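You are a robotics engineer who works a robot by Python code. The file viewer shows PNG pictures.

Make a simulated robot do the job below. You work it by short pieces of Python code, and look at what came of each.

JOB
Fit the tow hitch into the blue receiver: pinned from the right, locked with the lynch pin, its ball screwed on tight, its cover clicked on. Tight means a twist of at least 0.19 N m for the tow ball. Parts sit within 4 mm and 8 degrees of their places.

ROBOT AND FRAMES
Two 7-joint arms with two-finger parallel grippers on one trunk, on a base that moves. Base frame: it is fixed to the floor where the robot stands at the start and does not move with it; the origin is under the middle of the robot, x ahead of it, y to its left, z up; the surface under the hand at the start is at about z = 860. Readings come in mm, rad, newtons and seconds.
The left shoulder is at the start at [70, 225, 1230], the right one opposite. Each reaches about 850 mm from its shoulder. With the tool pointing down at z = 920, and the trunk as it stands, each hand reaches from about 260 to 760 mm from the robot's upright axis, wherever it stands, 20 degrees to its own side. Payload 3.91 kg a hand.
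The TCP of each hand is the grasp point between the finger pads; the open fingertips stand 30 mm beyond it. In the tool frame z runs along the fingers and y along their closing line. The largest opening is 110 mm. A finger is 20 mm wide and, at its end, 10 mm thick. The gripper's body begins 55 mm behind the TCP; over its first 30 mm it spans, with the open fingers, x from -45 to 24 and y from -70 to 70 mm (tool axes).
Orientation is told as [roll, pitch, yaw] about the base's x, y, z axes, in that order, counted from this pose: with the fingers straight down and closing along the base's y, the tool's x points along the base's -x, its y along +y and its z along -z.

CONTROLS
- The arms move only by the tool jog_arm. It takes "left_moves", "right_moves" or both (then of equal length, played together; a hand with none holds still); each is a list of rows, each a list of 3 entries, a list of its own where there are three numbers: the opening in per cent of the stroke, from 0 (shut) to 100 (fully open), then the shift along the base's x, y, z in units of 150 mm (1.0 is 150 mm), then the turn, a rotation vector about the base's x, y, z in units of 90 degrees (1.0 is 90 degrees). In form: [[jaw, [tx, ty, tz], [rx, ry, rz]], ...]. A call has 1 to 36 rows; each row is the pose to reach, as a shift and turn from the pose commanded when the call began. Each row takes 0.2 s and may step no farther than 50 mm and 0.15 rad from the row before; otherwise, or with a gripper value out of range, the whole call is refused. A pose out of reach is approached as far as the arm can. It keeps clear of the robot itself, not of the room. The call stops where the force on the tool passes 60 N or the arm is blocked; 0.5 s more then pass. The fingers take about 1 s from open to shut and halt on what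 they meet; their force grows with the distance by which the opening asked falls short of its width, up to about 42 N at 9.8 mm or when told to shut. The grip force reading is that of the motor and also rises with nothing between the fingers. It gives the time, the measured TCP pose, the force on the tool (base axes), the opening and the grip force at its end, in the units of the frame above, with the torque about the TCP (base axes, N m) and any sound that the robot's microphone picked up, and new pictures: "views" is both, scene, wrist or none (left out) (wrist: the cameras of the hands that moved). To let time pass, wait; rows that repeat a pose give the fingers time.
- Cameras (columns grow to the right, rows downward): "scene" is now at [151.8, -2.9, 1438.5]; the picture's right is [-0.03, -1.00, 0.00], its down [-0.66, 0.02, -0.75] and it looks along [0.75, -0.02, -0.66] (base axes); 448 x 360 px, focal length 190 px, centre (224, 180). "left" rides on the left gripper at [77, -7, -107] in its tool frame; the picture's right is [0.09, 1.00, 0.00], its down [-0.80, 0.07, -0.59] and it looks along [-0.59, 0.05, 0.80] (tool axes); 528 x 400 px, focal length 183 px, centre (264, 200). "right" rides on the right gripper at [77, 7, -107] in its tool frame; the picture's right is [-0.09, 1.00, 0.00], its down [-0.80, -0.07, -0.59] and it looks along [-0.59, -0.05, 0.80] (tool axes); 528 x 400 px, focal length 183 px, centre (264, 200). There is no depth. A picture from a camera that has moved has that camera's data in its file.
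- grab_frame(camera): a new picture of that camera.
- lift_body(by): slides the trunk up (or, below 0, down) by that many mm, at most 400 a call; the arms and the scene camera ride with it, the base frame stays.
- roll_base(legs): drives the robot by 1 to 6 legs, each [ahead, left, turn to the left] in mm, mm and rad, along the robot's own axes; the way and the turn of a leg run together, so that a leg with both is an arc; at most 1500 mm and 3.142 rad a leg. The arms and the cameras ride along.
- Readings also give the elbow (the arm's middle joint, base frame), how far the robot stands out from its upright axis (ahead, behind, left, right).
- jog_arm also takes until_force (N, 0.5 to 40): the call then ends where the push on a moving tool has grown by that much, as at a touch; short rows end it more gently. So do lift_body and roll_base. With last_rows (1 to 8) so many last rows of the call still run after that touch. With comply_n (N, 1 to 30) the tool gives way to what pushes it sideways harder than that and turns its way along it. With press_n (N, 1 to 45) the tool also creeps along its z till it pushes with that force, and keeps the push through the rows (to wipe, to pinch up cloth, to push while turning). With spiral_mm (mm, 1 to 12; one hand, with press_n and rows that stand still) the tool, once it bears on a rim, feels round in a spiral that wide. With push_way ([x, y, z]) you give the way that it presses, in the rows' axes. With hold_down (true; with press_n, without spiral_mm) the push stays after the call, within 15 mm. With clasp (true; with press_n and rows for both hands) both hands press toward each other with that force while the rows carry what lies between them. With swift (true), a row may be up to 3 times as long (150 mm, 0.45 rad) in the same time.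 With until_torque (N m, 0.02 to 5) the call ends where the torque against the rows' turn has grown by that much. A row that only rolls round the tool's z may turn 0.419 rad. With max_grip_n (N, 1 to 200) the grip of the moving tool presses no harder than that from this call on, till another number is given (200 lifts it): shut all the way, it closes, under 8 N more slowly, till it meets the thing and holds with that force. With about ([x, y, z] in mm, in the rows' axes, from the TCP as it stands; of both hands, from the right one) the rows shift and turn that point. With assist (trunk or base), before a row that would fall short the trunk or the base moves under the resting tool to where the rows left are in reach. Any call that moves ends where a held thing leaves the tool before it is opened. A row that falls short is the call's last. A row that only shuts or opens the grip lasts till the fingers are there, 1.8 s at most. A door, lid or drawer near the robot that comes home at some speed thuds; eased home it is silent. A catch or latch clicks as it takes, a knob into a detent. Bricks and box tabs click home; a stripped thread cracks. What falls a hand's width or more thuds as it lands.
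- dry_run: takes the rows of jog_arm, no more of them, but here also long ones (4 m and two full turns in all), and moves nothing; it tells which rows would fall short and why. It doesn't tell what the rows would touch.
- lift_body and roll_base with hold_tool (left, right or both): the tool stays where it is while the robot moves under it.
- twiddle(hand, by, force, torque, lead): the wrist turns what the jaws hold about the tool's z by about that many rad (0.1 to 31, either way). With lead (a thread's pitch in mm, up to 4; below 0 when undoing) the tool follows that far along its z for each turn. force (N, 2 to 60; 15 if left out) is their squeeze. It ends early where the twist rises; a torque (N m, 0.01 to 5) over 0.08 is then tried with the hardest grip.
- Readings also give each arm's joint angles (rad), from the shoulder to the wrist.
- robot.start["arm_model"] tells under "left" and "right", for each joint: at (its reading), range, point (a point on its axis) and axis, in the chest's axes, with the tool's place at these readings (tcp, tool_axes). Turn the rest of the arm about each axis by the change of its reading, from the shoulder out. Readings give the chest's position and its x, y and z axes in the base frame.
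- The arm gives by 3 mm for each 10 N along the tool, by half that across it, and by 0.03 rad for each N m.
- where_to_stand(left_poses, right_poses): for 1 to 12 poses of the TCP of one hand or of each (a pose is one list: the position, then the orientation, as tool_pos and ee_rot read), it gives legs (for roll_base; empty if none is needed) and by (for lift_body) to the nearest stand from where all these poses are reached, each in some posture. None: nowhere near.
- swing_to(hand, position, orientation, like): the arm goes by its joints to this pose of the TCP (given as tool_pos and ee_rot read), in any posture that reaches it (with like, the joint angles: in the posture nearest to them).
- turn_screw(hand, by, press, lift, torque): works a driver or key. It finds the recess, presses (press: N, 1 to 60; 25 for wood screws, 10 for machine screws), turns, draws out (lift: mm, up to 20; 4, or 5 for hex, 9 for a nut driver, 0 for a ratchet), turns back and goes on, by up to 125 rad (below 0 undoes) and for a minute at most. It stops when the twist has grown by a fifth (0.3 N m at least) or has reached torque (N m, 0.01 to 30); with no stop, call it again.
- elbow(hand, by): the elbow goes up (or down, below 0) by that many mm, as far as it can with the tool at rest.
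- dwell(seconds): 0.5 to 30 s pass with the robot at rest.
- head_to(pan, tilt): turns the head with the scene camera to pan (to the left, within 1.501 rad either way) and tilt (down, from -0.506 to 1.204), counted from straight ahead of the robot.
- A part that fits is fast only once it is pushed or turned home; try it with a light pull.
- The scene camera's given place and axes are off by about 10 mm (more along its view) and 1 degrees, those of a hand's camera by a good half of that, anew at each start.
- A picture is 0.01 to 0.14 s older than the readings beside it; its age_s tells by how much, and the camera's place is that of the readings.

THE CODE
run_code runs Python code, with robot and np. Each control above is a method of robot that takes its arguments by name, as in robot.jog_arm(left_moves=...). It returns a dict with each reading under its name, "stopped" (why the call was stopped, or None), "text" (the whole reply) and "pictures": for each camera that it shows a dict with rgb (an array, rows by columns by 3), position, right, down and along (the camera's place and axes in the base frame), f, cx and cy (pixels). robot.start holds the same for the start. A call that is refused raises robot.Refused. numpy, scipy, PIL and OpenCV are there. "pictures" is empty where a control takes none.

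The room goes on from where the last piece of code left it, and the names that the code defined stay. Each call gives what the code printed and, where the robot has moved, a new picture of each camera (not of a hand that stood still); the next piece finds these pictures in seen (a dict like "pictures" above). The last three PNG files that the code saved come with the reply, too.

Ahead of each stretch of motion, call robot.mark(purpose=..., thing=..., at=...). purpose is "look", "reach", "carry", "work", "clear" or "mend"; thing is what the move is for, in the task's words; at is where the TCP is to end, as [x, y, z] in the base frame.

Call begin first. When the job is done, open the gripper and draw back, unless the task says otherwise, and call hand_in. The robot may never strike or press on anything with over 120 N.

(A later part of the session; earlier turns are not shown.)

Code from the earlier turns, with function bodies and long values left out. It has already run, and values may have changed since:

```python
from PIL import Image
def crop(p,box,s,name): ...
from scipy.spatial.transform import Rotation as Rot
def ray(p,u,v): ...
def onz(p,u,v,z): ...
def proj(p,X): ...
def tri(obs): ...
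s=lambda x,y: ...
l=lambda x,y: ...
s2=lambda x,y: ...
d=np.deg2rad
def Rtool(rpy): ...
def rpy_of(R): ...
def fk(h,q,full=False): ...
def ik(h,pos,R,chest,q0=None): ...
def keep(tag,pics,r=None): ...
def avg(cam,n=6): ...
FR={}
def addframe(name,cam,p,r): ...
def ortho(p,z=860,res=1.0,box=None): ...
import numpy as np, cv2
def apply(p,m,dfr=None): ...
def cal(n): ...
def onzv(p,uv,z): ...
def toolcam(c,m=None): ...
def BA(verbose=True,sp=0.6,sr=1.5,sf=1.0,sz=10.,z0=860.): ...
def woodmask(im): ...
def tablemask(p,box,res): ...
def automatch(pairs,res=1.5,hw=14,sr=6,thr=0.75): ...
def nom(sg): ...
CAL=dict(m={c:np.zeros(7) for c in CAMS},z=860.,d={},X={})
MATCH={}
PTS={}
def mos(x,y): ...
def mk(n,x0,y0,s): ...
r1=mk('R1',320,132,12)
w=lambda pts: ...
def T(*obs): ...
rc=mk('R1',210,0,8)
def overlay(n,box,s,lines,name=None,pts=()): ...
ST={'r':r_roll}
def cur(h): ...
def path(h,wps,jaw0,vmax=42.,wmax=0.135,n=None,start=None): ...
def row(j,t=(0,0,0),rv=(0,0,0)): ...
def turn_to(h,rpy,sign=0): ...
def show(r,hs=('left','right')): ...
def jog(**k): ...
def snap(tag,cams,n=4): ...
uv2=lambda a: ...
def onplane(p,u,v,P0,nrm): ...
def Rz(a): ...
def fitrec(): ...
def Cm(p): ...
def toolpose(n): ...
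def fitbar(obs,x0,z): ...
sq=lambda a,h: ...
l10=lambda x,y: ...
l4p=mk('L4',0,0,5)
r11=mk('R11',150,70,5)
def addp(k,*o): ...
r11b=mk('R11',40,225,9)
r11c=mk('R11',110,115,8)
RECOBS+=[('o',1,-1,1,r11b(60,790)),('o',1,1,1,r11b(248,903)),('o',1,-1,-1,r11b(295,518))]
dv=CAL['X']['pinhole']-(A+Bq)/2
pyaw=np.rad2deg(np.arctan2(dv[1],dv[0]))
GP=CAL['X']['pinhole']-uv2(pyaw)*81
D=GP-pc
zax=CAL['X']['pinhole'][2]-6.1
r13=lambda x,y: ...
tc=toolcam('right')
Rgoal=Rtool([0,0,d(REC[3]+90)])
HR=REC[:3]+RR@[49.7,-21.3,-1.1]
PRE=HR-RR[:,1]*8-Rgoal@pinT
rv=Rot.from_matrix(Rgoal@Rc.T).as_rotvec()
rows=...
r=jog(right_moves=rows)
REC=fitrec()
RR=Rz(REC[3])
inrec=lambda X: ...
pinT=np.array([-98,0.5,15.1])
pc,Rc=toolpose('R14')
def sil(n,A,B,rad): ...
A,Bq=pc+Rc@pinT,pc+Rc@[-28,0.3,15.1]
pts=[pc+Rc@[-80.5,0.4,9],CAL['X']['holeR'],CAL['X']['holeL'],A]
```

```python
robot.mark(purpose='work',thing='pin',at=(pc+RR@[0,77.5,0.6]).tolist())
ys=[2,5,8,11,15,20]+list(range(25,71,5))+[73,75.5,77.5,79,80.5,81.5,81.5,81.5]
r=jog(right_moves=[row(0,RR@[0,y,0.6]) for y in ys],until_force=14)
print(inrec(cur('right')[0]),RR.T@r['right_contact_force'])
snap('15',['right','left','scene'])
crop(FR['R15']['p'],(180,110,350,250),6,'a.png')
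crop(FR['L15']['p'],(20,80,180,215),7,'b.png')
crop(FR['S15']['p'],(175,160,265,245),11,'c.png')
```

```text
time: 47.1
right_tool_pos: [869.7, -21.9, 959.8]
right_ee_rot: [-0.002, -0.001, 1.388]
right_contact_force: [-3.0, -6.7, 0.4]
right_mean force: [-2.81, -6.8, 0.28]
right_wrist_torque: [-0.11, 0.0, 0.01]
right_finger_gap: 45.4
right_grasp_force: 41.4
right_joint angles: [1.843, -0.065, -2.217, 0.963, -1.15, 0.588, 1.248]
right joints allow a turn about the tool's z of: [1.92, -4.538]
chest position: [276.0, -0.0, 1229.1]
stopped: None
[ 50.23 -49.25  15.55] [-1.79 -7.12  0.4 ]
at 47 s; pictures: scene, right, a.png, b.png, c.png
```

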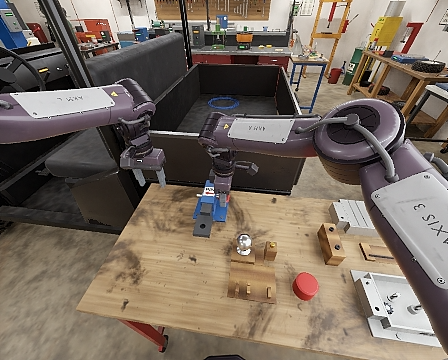

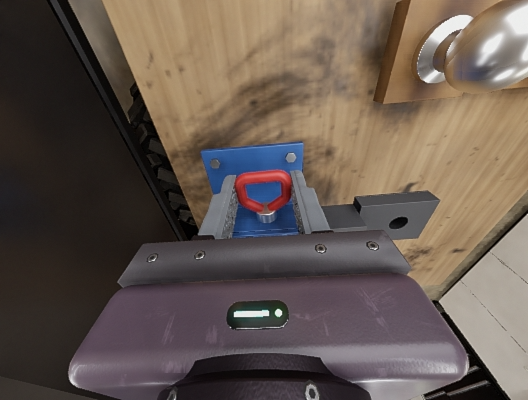

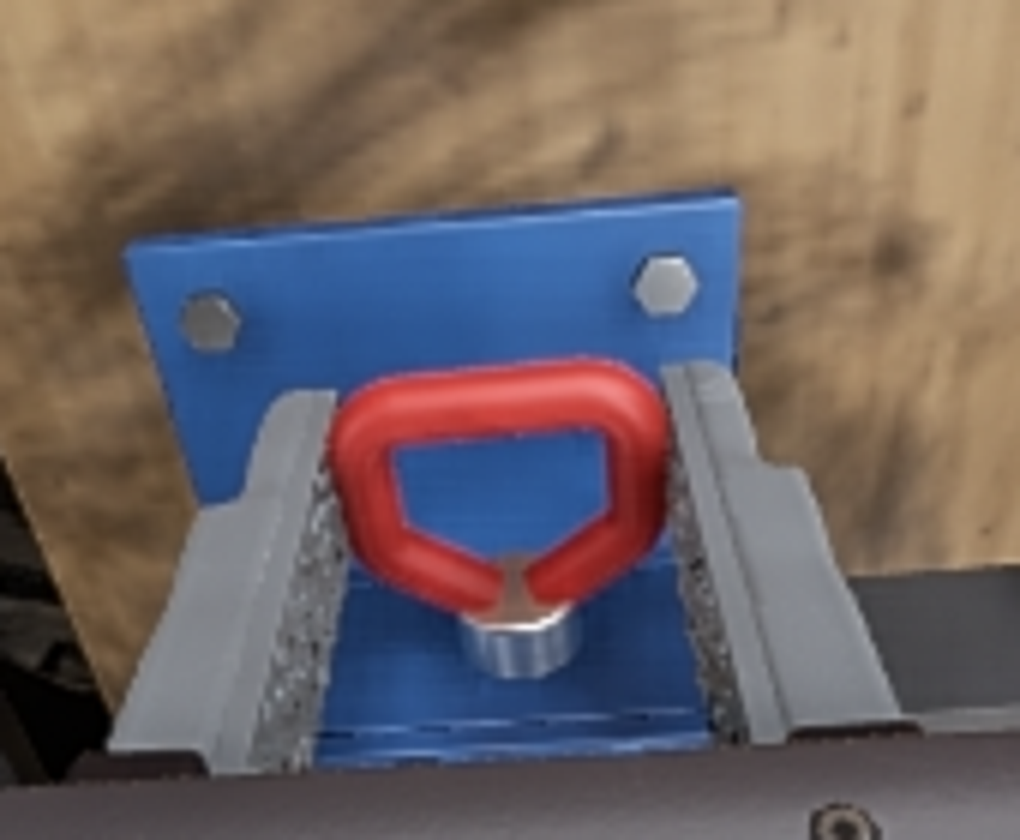

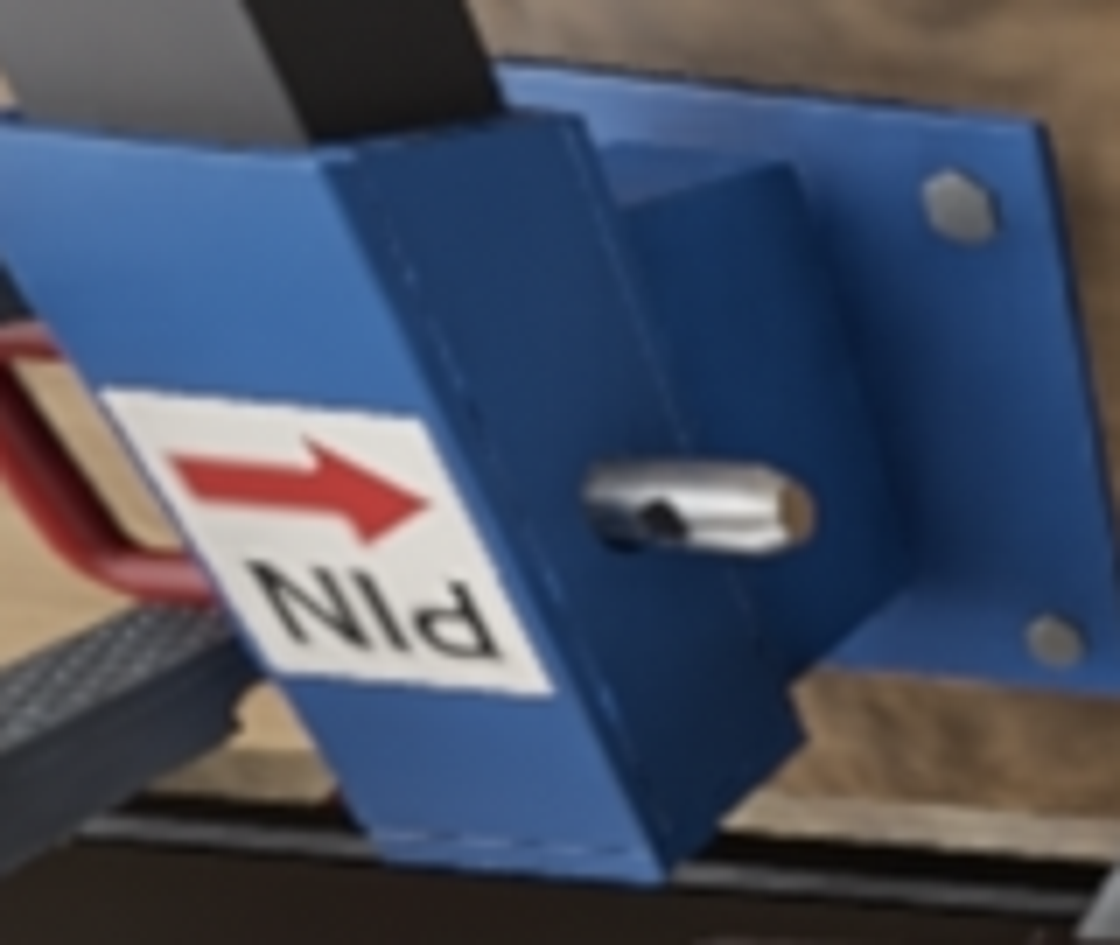

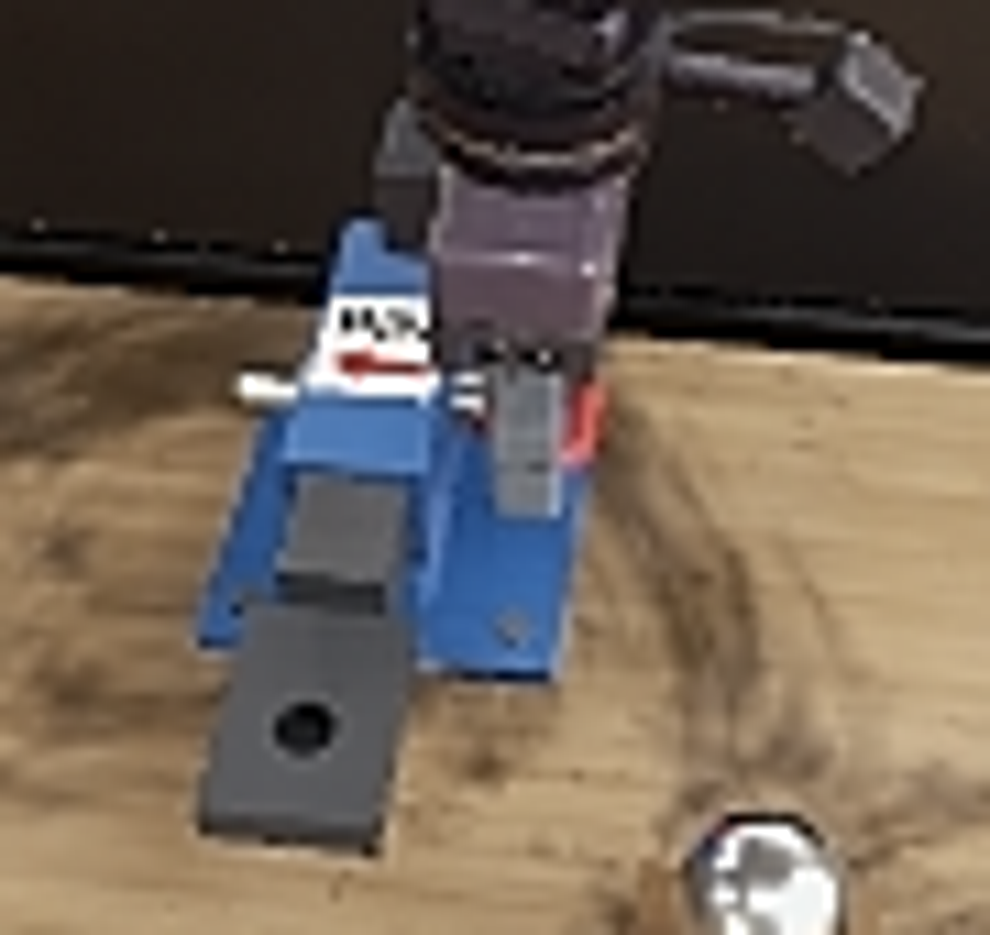

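```python
p0=cur('right')[0]; LT=CAL['X']['lynchtop']; print(LT)
GL=LT+RR[:,1]*4; GL[2]=950.5
tgt=REC[:3]+RR@[50,35.2,0]
seq=[p0+[0,0,50],GL+[0,0,50],GL,GL+[0,0,100],np.r_[tgt[:2],1060],np.r_[tgt[:2],1020],np.r_[tgt[:2],978]]
print(robot.dry_run(right_moves=[row(30,q-p0) for q in seq])['text'])
seq2=seq[:4]+[q+[4,6,0] for q in seq[4:]]
print(robot.dry_run(right_moves=[row(30,q-p0) for q in seq2])['text'])
for q in seq[4:]:
    print(ik('right',q,Rtool([0,0,d(80)]),np.array([280,0,1226]),ST['r']['right_joint angles']))
for q in seq[1:]:
    print(ik('left',q,Rtool([0,0,d(-100)]),np.array([280,0,1226]),ST['r']['left_joint angles']))
```

```text
[ 692.83 -153.25  931.05]
right hand would fall short: row 5, 6, 7 (row 5: the arm would meet the robot's body; short by 27.0 mm and 0.0 rad; no clear posture reaches the last pose from here; it does with the base 100.0 mm ahead and 0.0 to the left; it does with the tool turned by [-0.052, -0.262, 0.0] rad about the base axes; with assist the robot looks for a place from which the rows are in reach)
right hand would fall short: row 5, 6, 7 (row 5: the arm would meet the robot's body; short by 34.0 mm and 0.0 rad; no clear posture reaches the last pose from here; it does with the base 100.0 mm ahead and 0.0 to the left; it does with the tool turned by [-0.052, -0.262, 0.0] rad about the base axes; with assist the robot looks for a place from which the rows are in reach)
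(array([ 2.03, -0.4 , -2.57,  0.71, -0.94,  1.13,  1.46]), np.float64(3.6222888376784455))
(array([ 1.95, -0.4 , -2.57,  0.7 , -0.91,  1.07,  1.48]), np.float64(1.6324237886892787))
(array([ 1.86, -0.4 , -2.57,  0.68, -0.89,  0.99,  1.49]), np.float64(1.5270925921808314))
(array([ 2.1 , -0.32, -2.05,  1.37, -1.02,  0.62,  1.57]), np.float64(0.0006672704610471887))
(array([ 2.  , -0.35, -2.11,  1.35, -0.97,  0.54,  1.58]), np.float64(0.0006141828493030028))
(array([ 2.21, -0.3 , -2.  ,  1.37, -1.06,  0.72,  1.54]), np.float64(0.000843458072244467))
(array([ 2.18, -0.08, -2.56,  1.11, -0.82,  0.98,  1.09]), np.float64(0.0019683821223089224))
(array([ 2.1 , -0.07, -2.54,  1.12, -0.82,  0.89,  1.1 ]), np.float64(0.0017784815261761156))
(array([ 2.02, -0.07, -2.54,  1.1 , -0.79,  0.82,  1.1 ]), np.float64(0.00165340826541178))
at 47 s; pictures: scene
```

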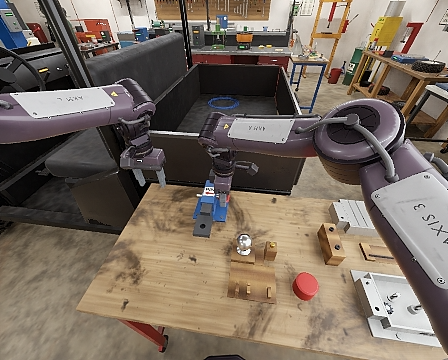

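```python
pl=cur('left')[0]
for yaw in (-100,-55):
    rvl=turn_to('left',[0,0,d(yaw)])
    G_=LT-uv2(yaw)*4;G_[2]=950.5
    sq_=[G_+[0,0,50],G_,G_+[0,0,90]]
    print(yaw,robot.dry_run(left_moves=[row(30),row(30)]+[row(30,q-pl,rvl) for q in sq_],right_moves=[row(60,[0,0,50])]+[row(60,np.array([720,-420,1080])-p0)]*4)['text'])
Rp=[list(q)+[0,0,d(80)] for q in seq[1:]]+[[706,-75,950,0,0,d(170)],[754,47,1030,0,0,d(170)],[754,47,1030,0,0,d(80)],[592,-226,915,0,0,d(80)]]
Rp=[[float(a) for a in q] for q in Rp]
print(robot.where_to_stand(right_poses=Rp)['text'])
print(robot.where_to_stand(right_poses=Rp[:6])['text'])
print(robot.where_to_stand(left_poses=[[float(a) for a in q]+[0,0,d(-100)] for q in seq[1:]])['text'])
```

```text
-100 right hand would fall short: row 2, 3, 4, 5 (row 2: joint 3, 5 at its end (1 is at the shoulder); short by 4.0 mm and 0.0 rad; another posture of the arm reaches the last pose; with assist the robot looks for a place from which the rows are in reach)
-55 right hand would fall short: row 2, 3, 4, 5 (row 2: joint 3, 5 at its end (1 is at the shoulder); short by 4.0 mm and 0.0 rad; another posture of the arm reaches the last pose; with assist the robot looks for a place from which the rows are in reach)
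legs: [[75.0, 150.0, 0.0]]
by: 0.0
legs: [[75.0, 75.0, 0.0]]
by: 0.0
legs: [[75.0, -75.0, 0.0]]
by: 0.0
at 47 s; pictures: scene
```

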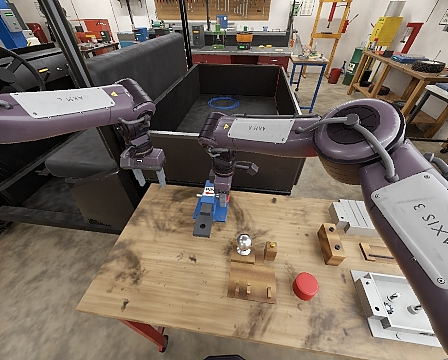

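```python
rvr=turn_to('right',[0,0,d(8)]); rvl=turn_to('left',[0,0,d(-100)])
PARK=np.array([690,-365,1050.])
sq_=[GL+[0,0,50],GL,GL+[0,0,80],np.r_[tgt[:2],1060],np.r_[tgt[:2],978],np.r_[tgt[:2],1030]]
lm=[row(30),row(30)]+[row(30,q-pl,rvl) for q in sq_]+[row(30,np.array(q)-pl,turn_to('left',[0,0,d(-45)])) for q in ([706,-75,1010],[706,-75,945],[754,47,1040],[754,47,1010])]
rm=[row(60,[0,0,45])]+[row(60,PARK-p0,rvr)]*(len(lm)-1)
print(robot.dry_run(left_moves=lm,right_moves=rm)['text'])
```

```text
every row is in reach
at 47 s; pictures: scene
```

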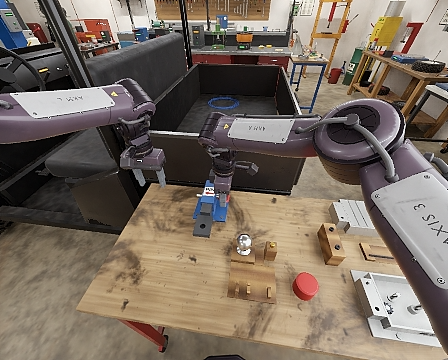

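```python
def shifted(rows,b): return [[j,[float(a) for a in np.array(t)+np.array(b)/150],w_] for j,t,w_ in rows]
b=RR@[0,-2.5,0]
rr=[row(62,b*0.5),row(62,b),row(62,b)]+shifted(path('right',[(p0+[-2,-10,42],rvr*0.0,64),(p0+[-45,-110,75],rvr*0.25,68),(PARK,rvr,72)],62),b)
ll=[row(55)]*6+path('left',[([775,25,1040],rvl*0.6,38),(GL+[0,0,42],rvl,28)],55)
n=max(len(rr),len(ll)); rr+= [rr[-1]]*(n-len(rr)); ll+=[ll[-1]]*(n-len(ll))
print(n,[round(float(np.linalg.norm(pl+150*np.array(a[1])-p0-150*np.array(c[1])))) for a,c in zip(ll,rr)])
t=robot.dry_run(left_moves=ll,right_moves=rr)['text'];print(t)
if t.startswith('every'):
    robot.mark(purpose='reach',thing='lynch pin',at=GL.tolist())
    r=jog(left_moves=ll,right_moves=rr); snap('16',['left','right','scene'])
    crop(FR['L16']['p'],(180,90,350,240),6,'a.png')
    crop(FR['R16']['p'],(330,60,528,260),5,'b.png')
```

```text
20 [246, 247, 247, 245, 249, 281, 312, 335, 348, 359, 366, 371, 374, 373, 359, 333, 295, 259, 237, 226]
every row is in reach
time: 52.4
left_tool_pos: [691.6, -147.5, 991.4]
left_ee_rot: [-0.007, 0.004, -1.754]
left_contact_force: [0.2, 0.0, 0.2]
left_wrist_torque: [0.03, 0.02, 0.03]
left_finger_gap: 29.7
left_grasp_force: 0.1
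left_joint angles: [2.084, -0.307, -2.051, 1.379, -1.019, 0.599, 1.553]
right_tool_pos: [689.4, -365.8, 1049.5]
right_ee_rot: [0.002, -0.006, 0.148]
right_contact_force: [0.7, -0.1, 0.9]
right_wrist_torque: [-0.05, 0.01, 0.02]
right_finger_gap: 78.2
right_grasp_force: 0.0
right_joint angles: [2.538, 1.152, -2.449, 1.96, -1.473, 0.328, 2.084]
left joints allow a turn about the tool's z of: [0.0, -1.571]
right joints allow a turn about the tool's z of: [0.873, -5.061]
chest position: [273.3, -3.0, 1227.8]
stopped: None
at 52 s; pictures: scene, right, left, a.png, b.png
```

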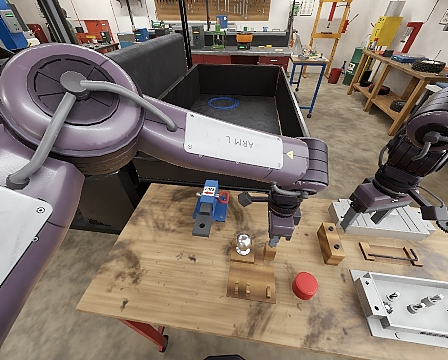

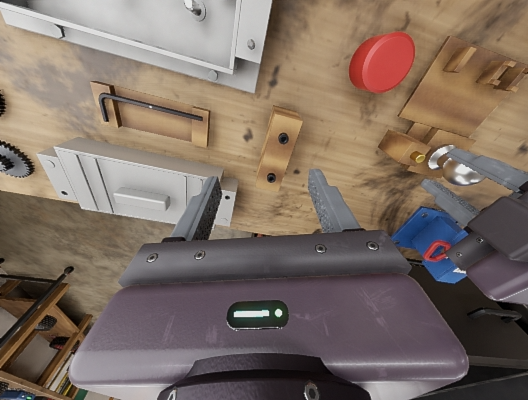

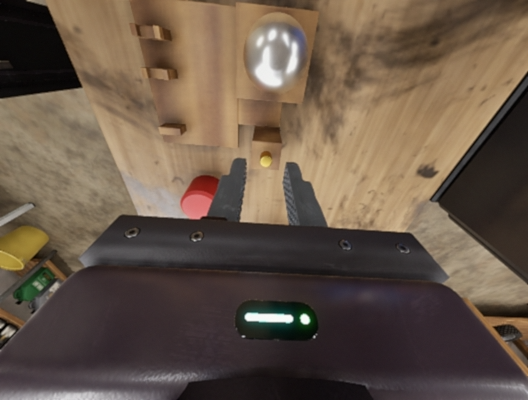

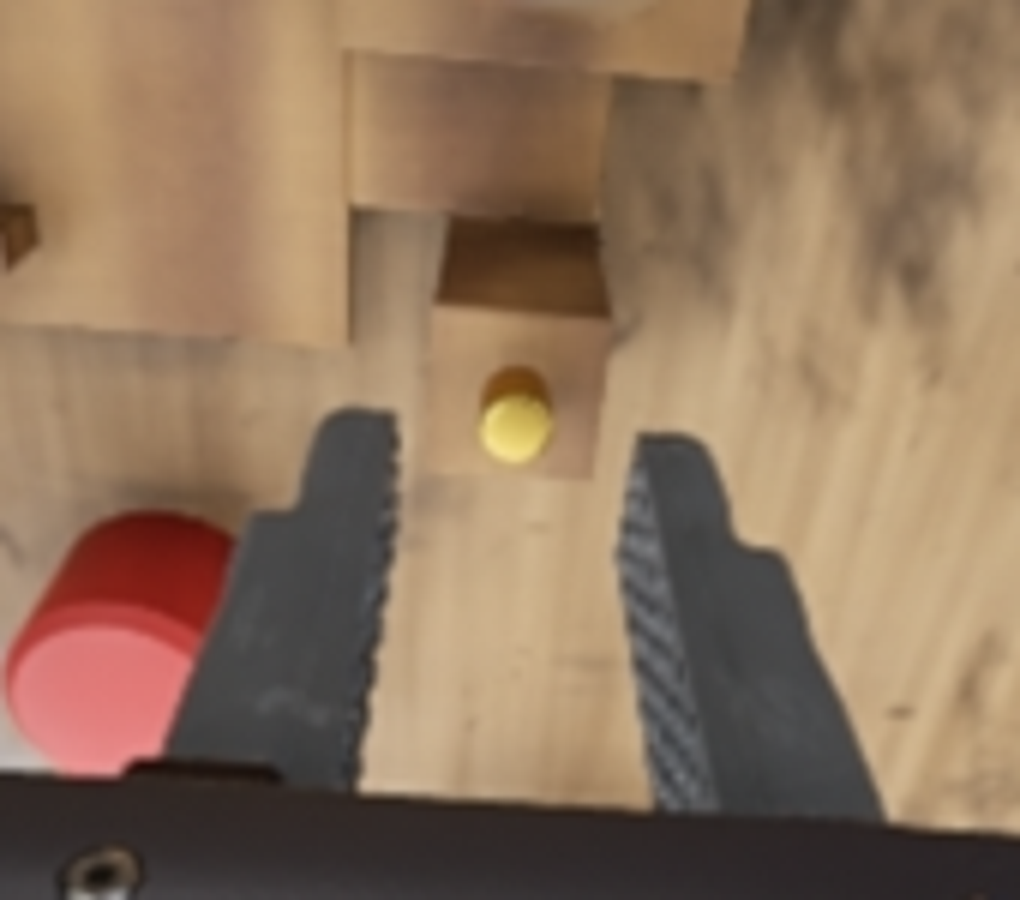

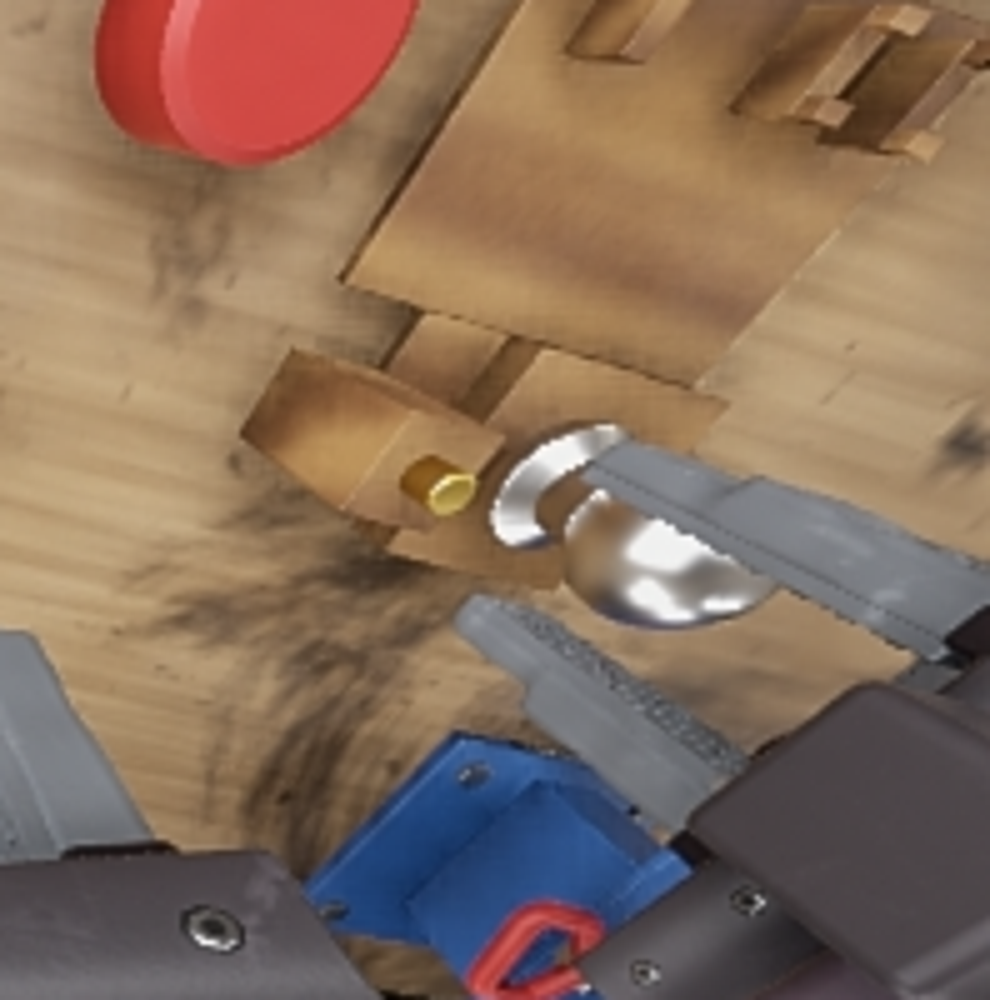

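```python
OLD={}
for n in ('S15','L15','S16','S14','R4','R7','L14','L6'): OLD[n]=FR.pop(n)
for k in [k for k in MATCH if k[0] not in FR or k[1] not in FR]: MATCH.pop(k)
l16=mk('L16',180,90,6);r16=mk('R16',330,60,5)
addp('lynchtop',l16(516,429),r16(452,494));addp('lb2',l16(435,302),r16(506,438));addp('lb1',r16(415,408));addp('boardR',l16(349,346),r16(347,283))
addp('lb3',l16(612,318),l4p(316,938),rc(659,779))
automatch([(a,n) for a in ('L16','R16','R15') for n in ('L1','R1','S1','R14')]); BA(sz=1.5,verbose=True)
zt=CAL['z']; REC=fitrec(); RR=Rz(REC[3])
LT=CAL['X']['lynchtop']; print(LT,[CAL['X'][k] for k in ('lb1','lb2','lb3')])
pc,Rc=toolpose('L16'); print(pc,rpy_of(Rc)*1000)
print('in tool',Rc.T@(LT-pc),onz(toolcam('left'),*l16(516,429)[1],(Rc.T@(LT-pc))[2]))
GL=LT+RR[:,1]*4; GL[2]=np.mean([CAL['X'][k][2] for k in ('lb1','lb2','lb3')])+32.3
Rgoal=Rtool([0,0,d(REC[3]-90)]); rv=Rot.from_matrix(Rgoal@Rc.T).as_rotvec(); D=GL-pc; print(GL,D,rv*1000)
rows=[row(28,D*[0.6,0.6,0.2],rv*0.6),row(26,D*[1,1,0.55],rv),row(24,D*[1,1,0.83],rv),row(22,D*[1,1,0.96],rv),row(22,D,rv),row(0,D,rv),row(0,D,rv),row(0,D,rv)]
r=jog(left_moves=rows); snap('17',['left','right'])
if r['stopped'] is None and 8<r['left_finger_gap']<14 and np.linalg.norm(r['left_contact_force'])<6:
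    robot.mark(purpose='carry',thing='lynch pin',at=np.r_[tgt[:2],981].tolist())
    r=jog(left_moves=[row(0,[0,0,z]) for z in (3,9,18,30,42,54,64,70,72)]); snap('18',['left','right','scene'])
    Image.fromarray(np.hstack([FR[n]['p']['rgb'][100:210,220:320] for n in ('L17','L18')])).resize((1600,880),Image.BICUBIC).save('a.png')
    crop(FR['R18']['p'],(390,125,528,215),9,'b.png')
    crop(FR['S18']['p'],(250,210,310,265),16,'c.png')
```

```text
{'L16-L1': 17, 'L16-R1': 23, 'L16-S1': 18, 'L16-R14': 9, 'R16-L1': 5, 'R16-R1': 16, 'R16-S1': 11, 'R16-R14': 3, 'R15-L1': 4, 'R15-R1': 12, 'R15-S1': 12, 'R15-R14': 5}
scene [ -0.1    4.47   3.13 -14.77   7.75   9.55   0.36] +- [1.36 1.23 1.08 1.75 1.94 1.38 0.94]
left [-0.33  3.56  6.67 -3.59 -2.07  0.71 -0.14] +- [0.32 0.43 0.61 1.28 1.05 1.05 0.89]
right [-0.3  -3.56 -8.53 -1.43  2.35 -2.99  0.09] +- [0.38 0.47 0.67 1.31 1.09 1.12 0.89]
table z 859.17 +- 0.64 {'prior': (22, 0.61), 'fr': (132, 0.47), 'pts': (164, 0.77), 'onz': (4, 0.11), 'fing': (32, 0.6), 'match': (2992, 0.13)}
rec [828.93  35.36 944.28 -10.    21.3   16.08 105.78] 0.44126362446327194
[ 693.2  -153.51  931.18] [array([ 676.21, -164.73,  917.79]), array([ 681.55, -135.75,  918.23]), array([ 710.4 , -141.78,  917.98])]
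[ 693.11 -147.73  992.95] [   -6.69     3.23 -1754.22]
in tool [-5.87  1.56 61.74] [-5.92  1.73 61.74]
[ 693.9  -149.57  950.3 ] [  0.79  -1.84 -42.65] [-4.37 -6.01  8.96]
time: 55.0
left_tool_pos: [692.8, -149.5, 949.7]
left_ee_rot: [0.001, 0.0, -1.742]
left_contact_force: [-3.9, 0.2, 4.9]
left_mean force: [-2.41, 0.59, 5.33]
left_wrist_torque: [0.08, 0.13, -0.02]
left_finger_gap: 10.3
left_grasp_force: 42.4
left_joint angles: [1.944, -0.318, -2.054, 1.332, -1.054, 0.478, 1.52]
left joints allow a turn about the tool's z of: [0.175, -1.745]
chest position: [271.5, -2.3, 1230.4]
stopped: None
at 55 s; pictures: scene, left
```

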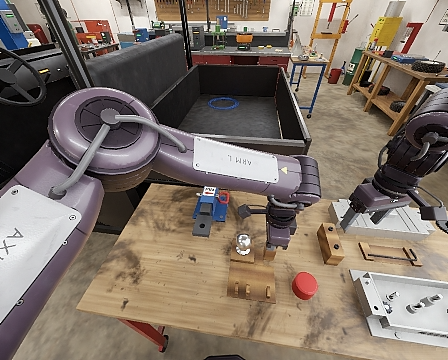

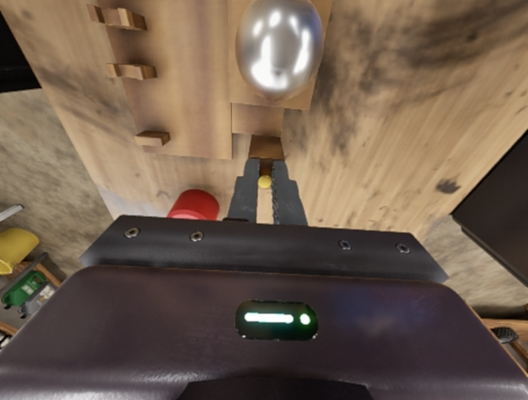

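```python
crop(FR['L17']['p'],(215,125,320,225),10,'a.png')
crop(FR['R17']['p'],(370,120,470,195),12,'b.png')
print(toolpose('L17')[0])
```

```text
[ 693.22 -151.09  949.83]
at 55 s; pictures: a.png, b.png
```

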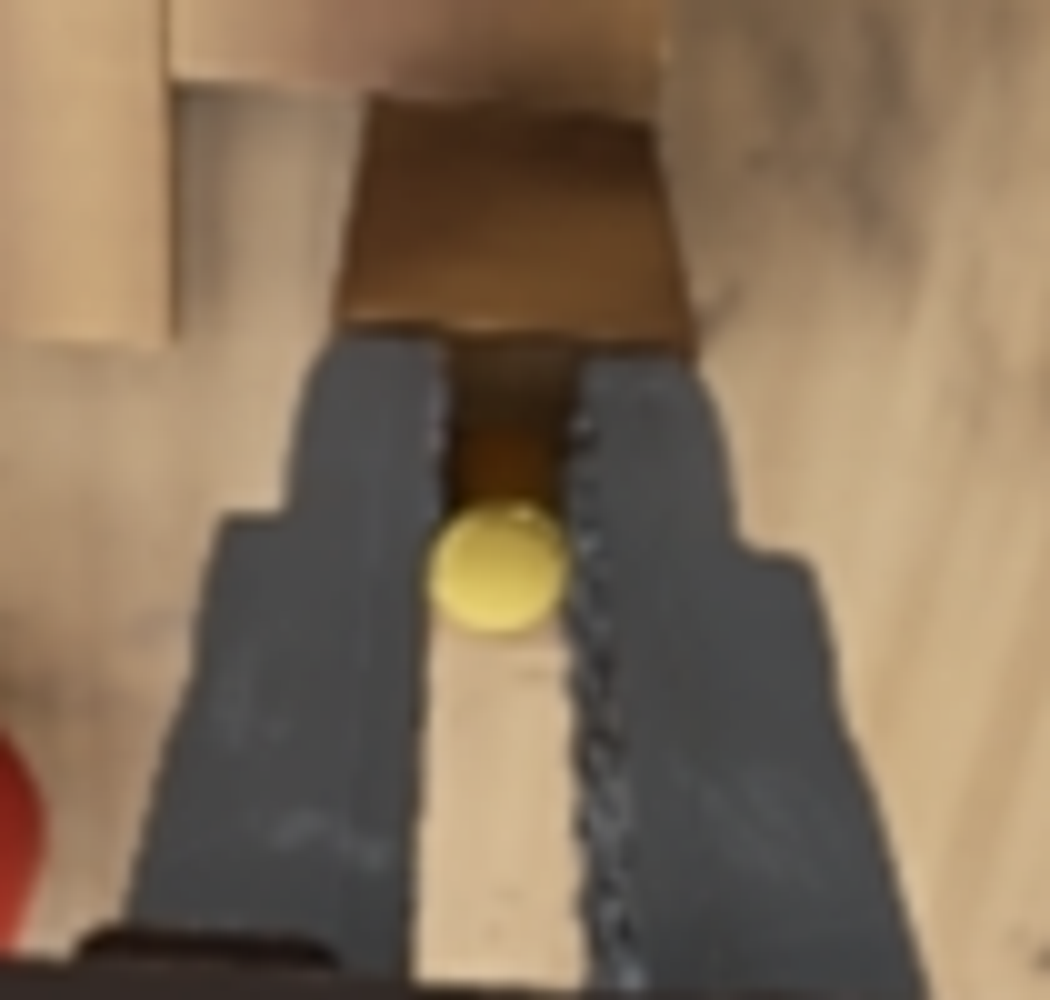

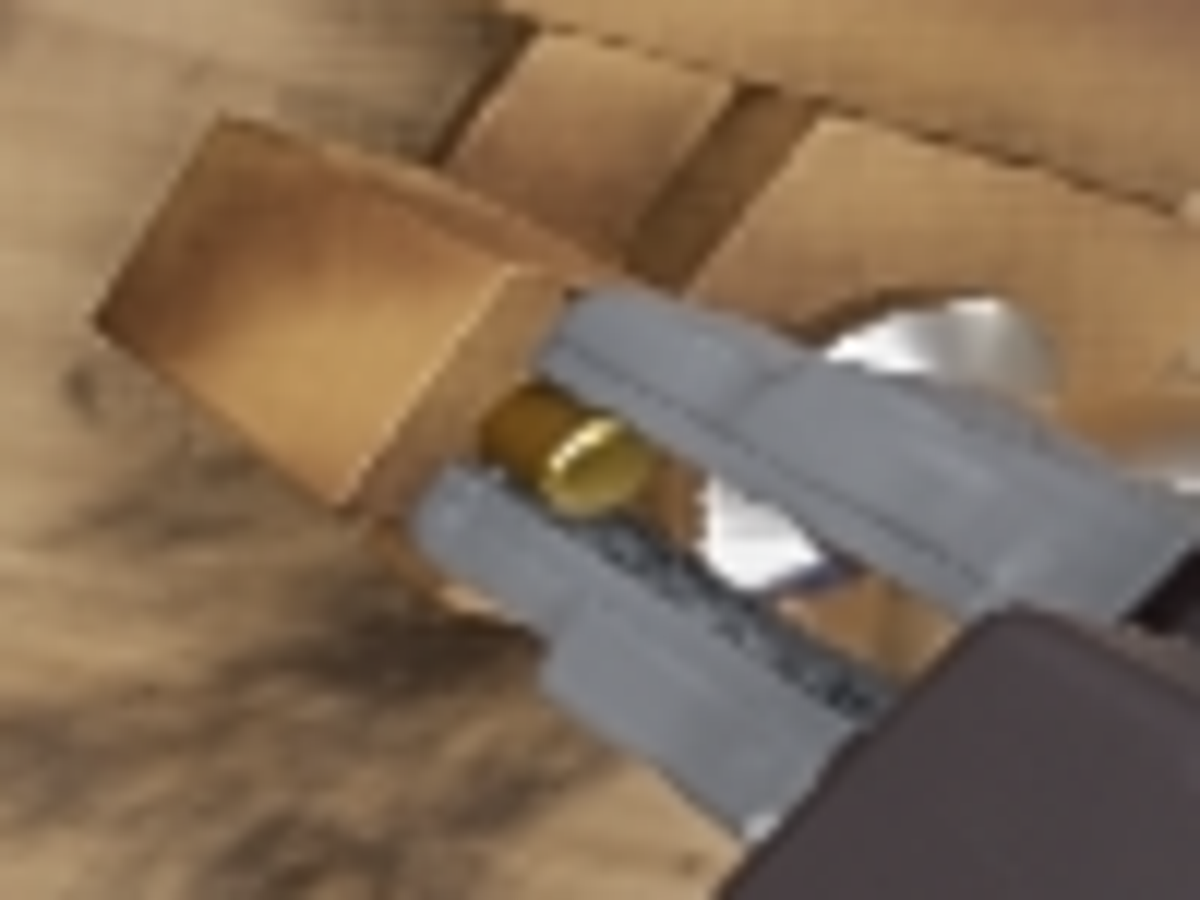

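```python
robot.mark(purpose='carry',thing='lynch pin',at=np.r_[tgt[:2],981].tolist())
r=jog(left_moves=[row(0,[-0.5,0,z]) for z in (3,9,18,30,42,54,64,70,72)]); snap('18',['left','right','scene'])
Image.fromarray(np.hstack([FR[n]['p']['rgb'][100:210,220:320] for n in ('L17','L18')])).resize((1600,880),Image.BICUBIC).save('a.png')
crop(FR['R18']['p'],(390,125,528,215),9,'b.png')
crop(FR['S18']['p'],(250,210,310,265),16,'c.png')
```

```text
time: 57.2
left_tool_pos: [693.0, -150.3, 1020.8]
left_ee_rot: [0.004, -0.002, -1.743]
left_contact_force: [0.4, 0.3, 0.0]
left_wrist_torque: [0.01, 0.01, 0.01]
left_finger_gap: 10.3
left_grasp_force: 41.5
left_joint angles: [2.073, -0.279, -1.951, 1.351, -1.152, 0.576, 1.491]
left joints allow a turn about the tool's z of: [0.524, -1.571]
chest position: [273.7, -2.7, 1229.9]
stopped: None
at 57 s; pictures: scene, left, a.png, b.png, c.png
```

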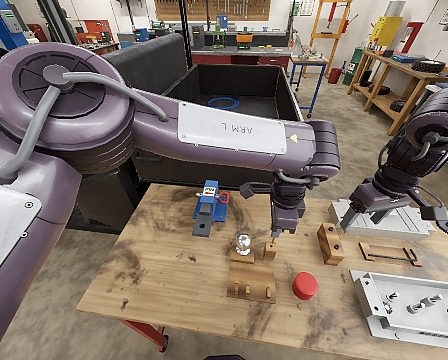

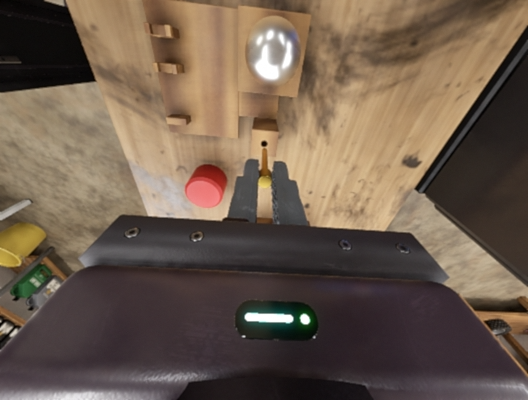

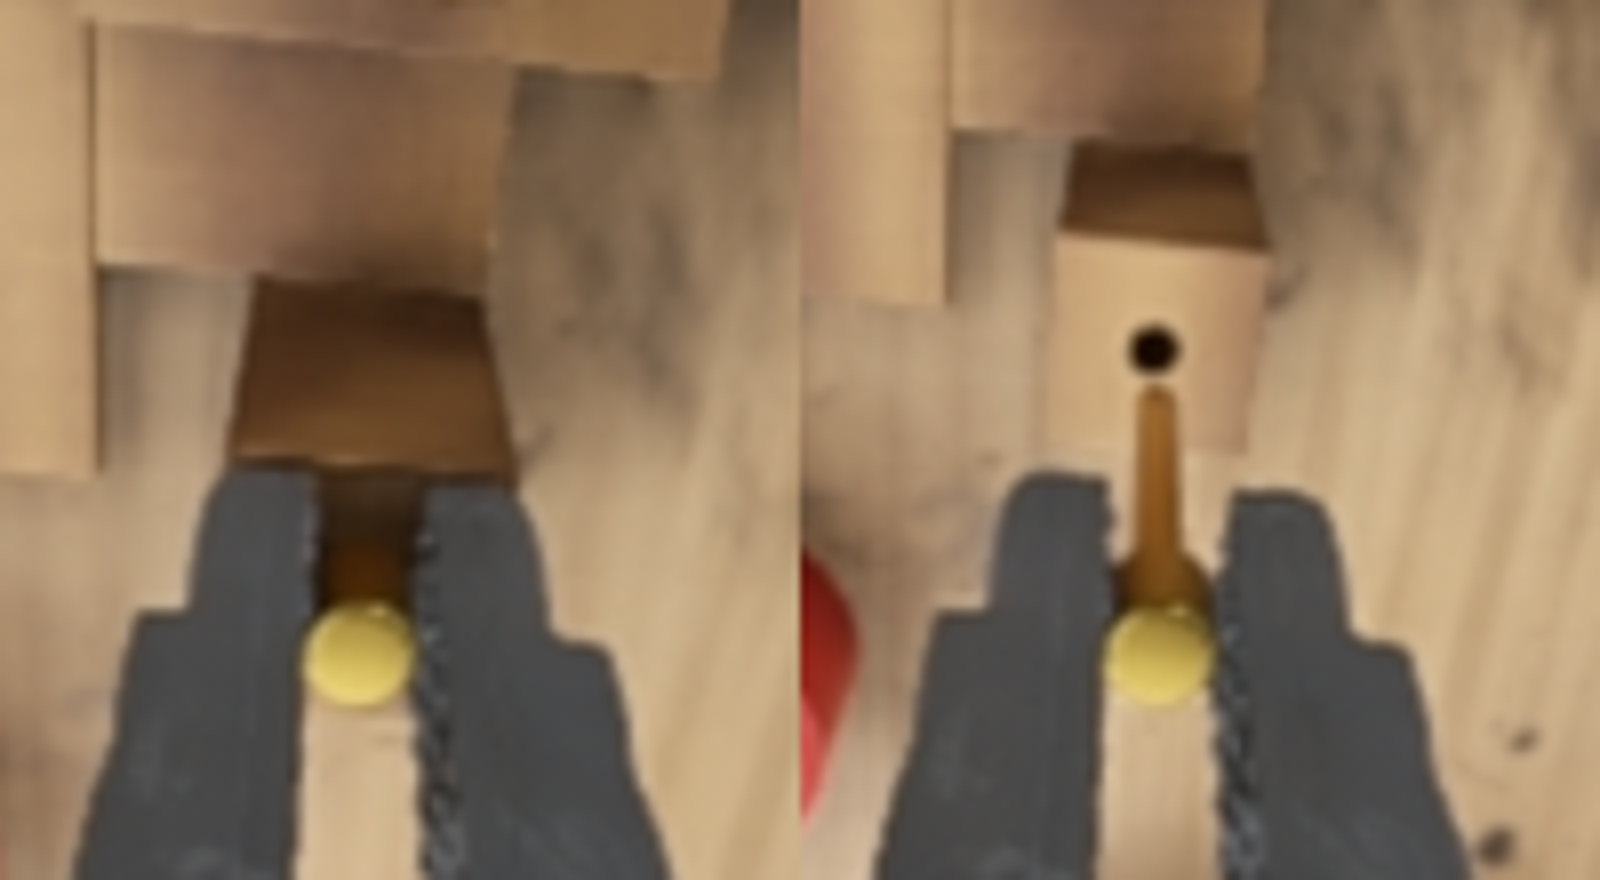

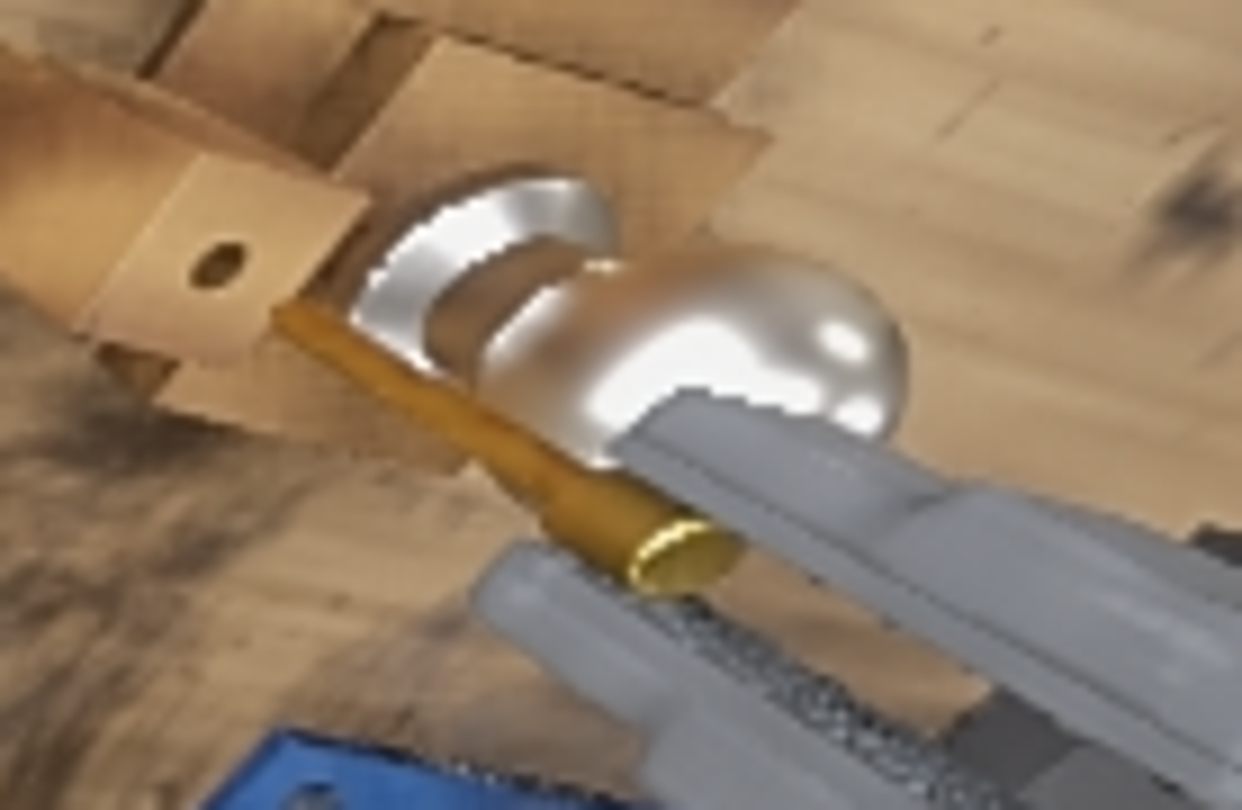

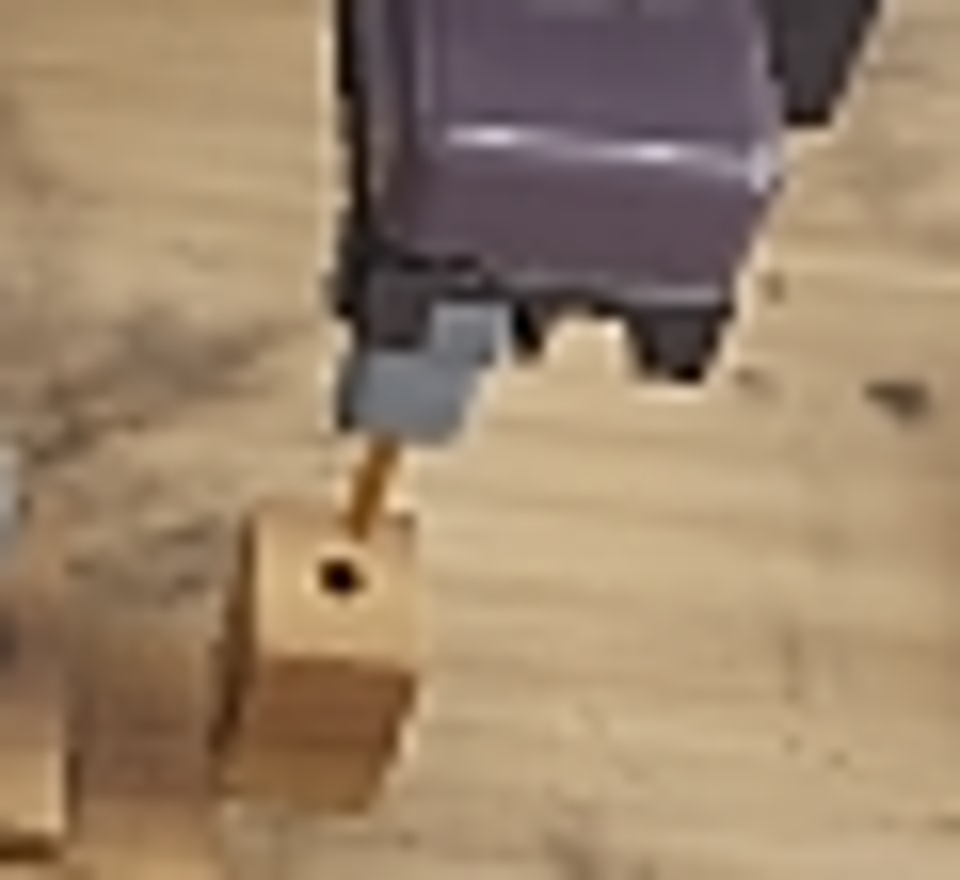

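```python
def drop(*ns):
    for n in ns: OLD[n]=FR.pop(n)
    for k in [k for k in MATCH if k[0] not in FR or k[1] not in FR]: MATCH.pop(k)
drop('L17','R17','S18')
l18=lambda x,y:mk('L18',220,100,8)(x-800,y);r18=mk('R18',390,125,9)
addp('blockhole',l18(1154,350),r18(218,265));addp('lb2',l18(1057,232),r18(372,196));addp('lb3',l18(1272,251));addp('lb1',r18(207,152));addp('boardR',l18(945,305))
addp('ltip',l18(1156,392),r18(283,317));addp('lhead',l18(1161,654),r18(686,558))
automatch([('L18',n) for n in ('L1','R1','S1','L16')]+[('R18','R16')]); BA(sz=1.5,verbose=False)
zt=CAL['z']; REC=fitrec(); RR=Rz(REC[3])
pc,Rc=toolpose('L18'); print(pc,rpy_of(Rc)*1000)
for k in ('ltip','lhead','blockhole'): print(k,CAL['X'][k],Rc.T@(CAL['X'][k]-pc),T(*PTS[k].items())[1])
ltipT=Rc.T@(CAL['X']['ltip']-pc); lheadT=Rc.T@(CAL['X']['lhead']-pc)
```

```text
{'L18-L1': 16, 'L18-R1': 27, 'L18-S1': 21, 'L18-L16': 19, 'R18-R16': 17}
rec [828.93  35.31 944.32  -9.98  21.31  16.08 105.78] 0.4404882984628347
[ 694.05 -150.42 1021.91] [    2.85    -0.19 -1744.63]
ltip [ 694.11 -153.85  934.71] [-3.35  0.4  87.2 ] [[0.4, 0.1], [0.3, -0.3]]
lhead [ 693.79 -154.38 1001.67] [-3.94  0.38 20.24] [[-0.1, -0.0], [-0.1, 0.1]]
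blockhole [ 693.4  -153.6   918.85] [ -3.22  -0.38 103.06] [[-0.1, -0.0], [-0.0, 0.1]]
at 57 s; pictures: none, as the robot has not moved
```

```python
CH=REC[:3]+RR@[50,31.2,4.6]
Rgoal=Rtool([0,0,d(REC[3]-90)]); rv=Rot.from_matrix(Rgoal@Rc.T).as_rotvec()
PRE=CH+[0,0,6.5]-Rgoal@ltipT; print(PRE)
rows=path('left',[([730,-112,1060],rv*0.2,0),([830,10,1078],rv*0.7,0),(PRE+[-1,1,22],rv,0),(PRE,rv,0)],0,start=pc,vmax=32)
print(np.array([inrec(pc+150*np.array(q[1])+Rgoal@ltipT) for q in rows]))
r=jog(left_moves=rows); snap('19',['left','scene'])
crop(FR['L19']['p'],(170,80,360,230),6,'a.png')
crop(FR['L19']['p'],(240,115,290,170),18,'b.png')
crop(FR['S19']['p'],(180,155,240,215),15,'c.png')
```

```text
[ 883.77   60.74 1042.62]
[[ -96.26 -203.81   -2.82]
 [ -88.23 -191.8    10.45]
 [ -74.95 -171.12   26.39]
 [ -60.32 -146.58   33.25]
 [ -46.38 -121.16   38.24]
 [ -32.67  -95.41   42.03]
 [ -18.72  -69.64   44.69]
 [  -4.12  -44.15   46.19]
 [  11.63  -19.31   46.25]
 [  28.27    4.82   43.84]
 [  45.22   27.96   37.64]
 [  49.71   31.9    20.88]
 [  50.     31.2    11.1 ]]
time: 60.1
left_tool_pos: [884.2, 60.6, 1042.5]
left_ee_rot: [0.004, 0.0, -1.743]
left_contact_force: [-0.4, 0.0, -0.4]
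left_wrist_torque: [0.0, 0.01, 0.01]
left_finger_gap: 10.3
left_grasp_force: 42.1
left_joint angles: [2.037, -0.01, -2.318, 1.007, -1.162, 0.778, 0.834]
left joints allow a turn about the tool's z of: [4.014, -2.269]
chest position: [276.0, -1.7, 1229.2]
stopped: None
at 60 s; pictures: scene, left, a.png, b.png, c.png
```

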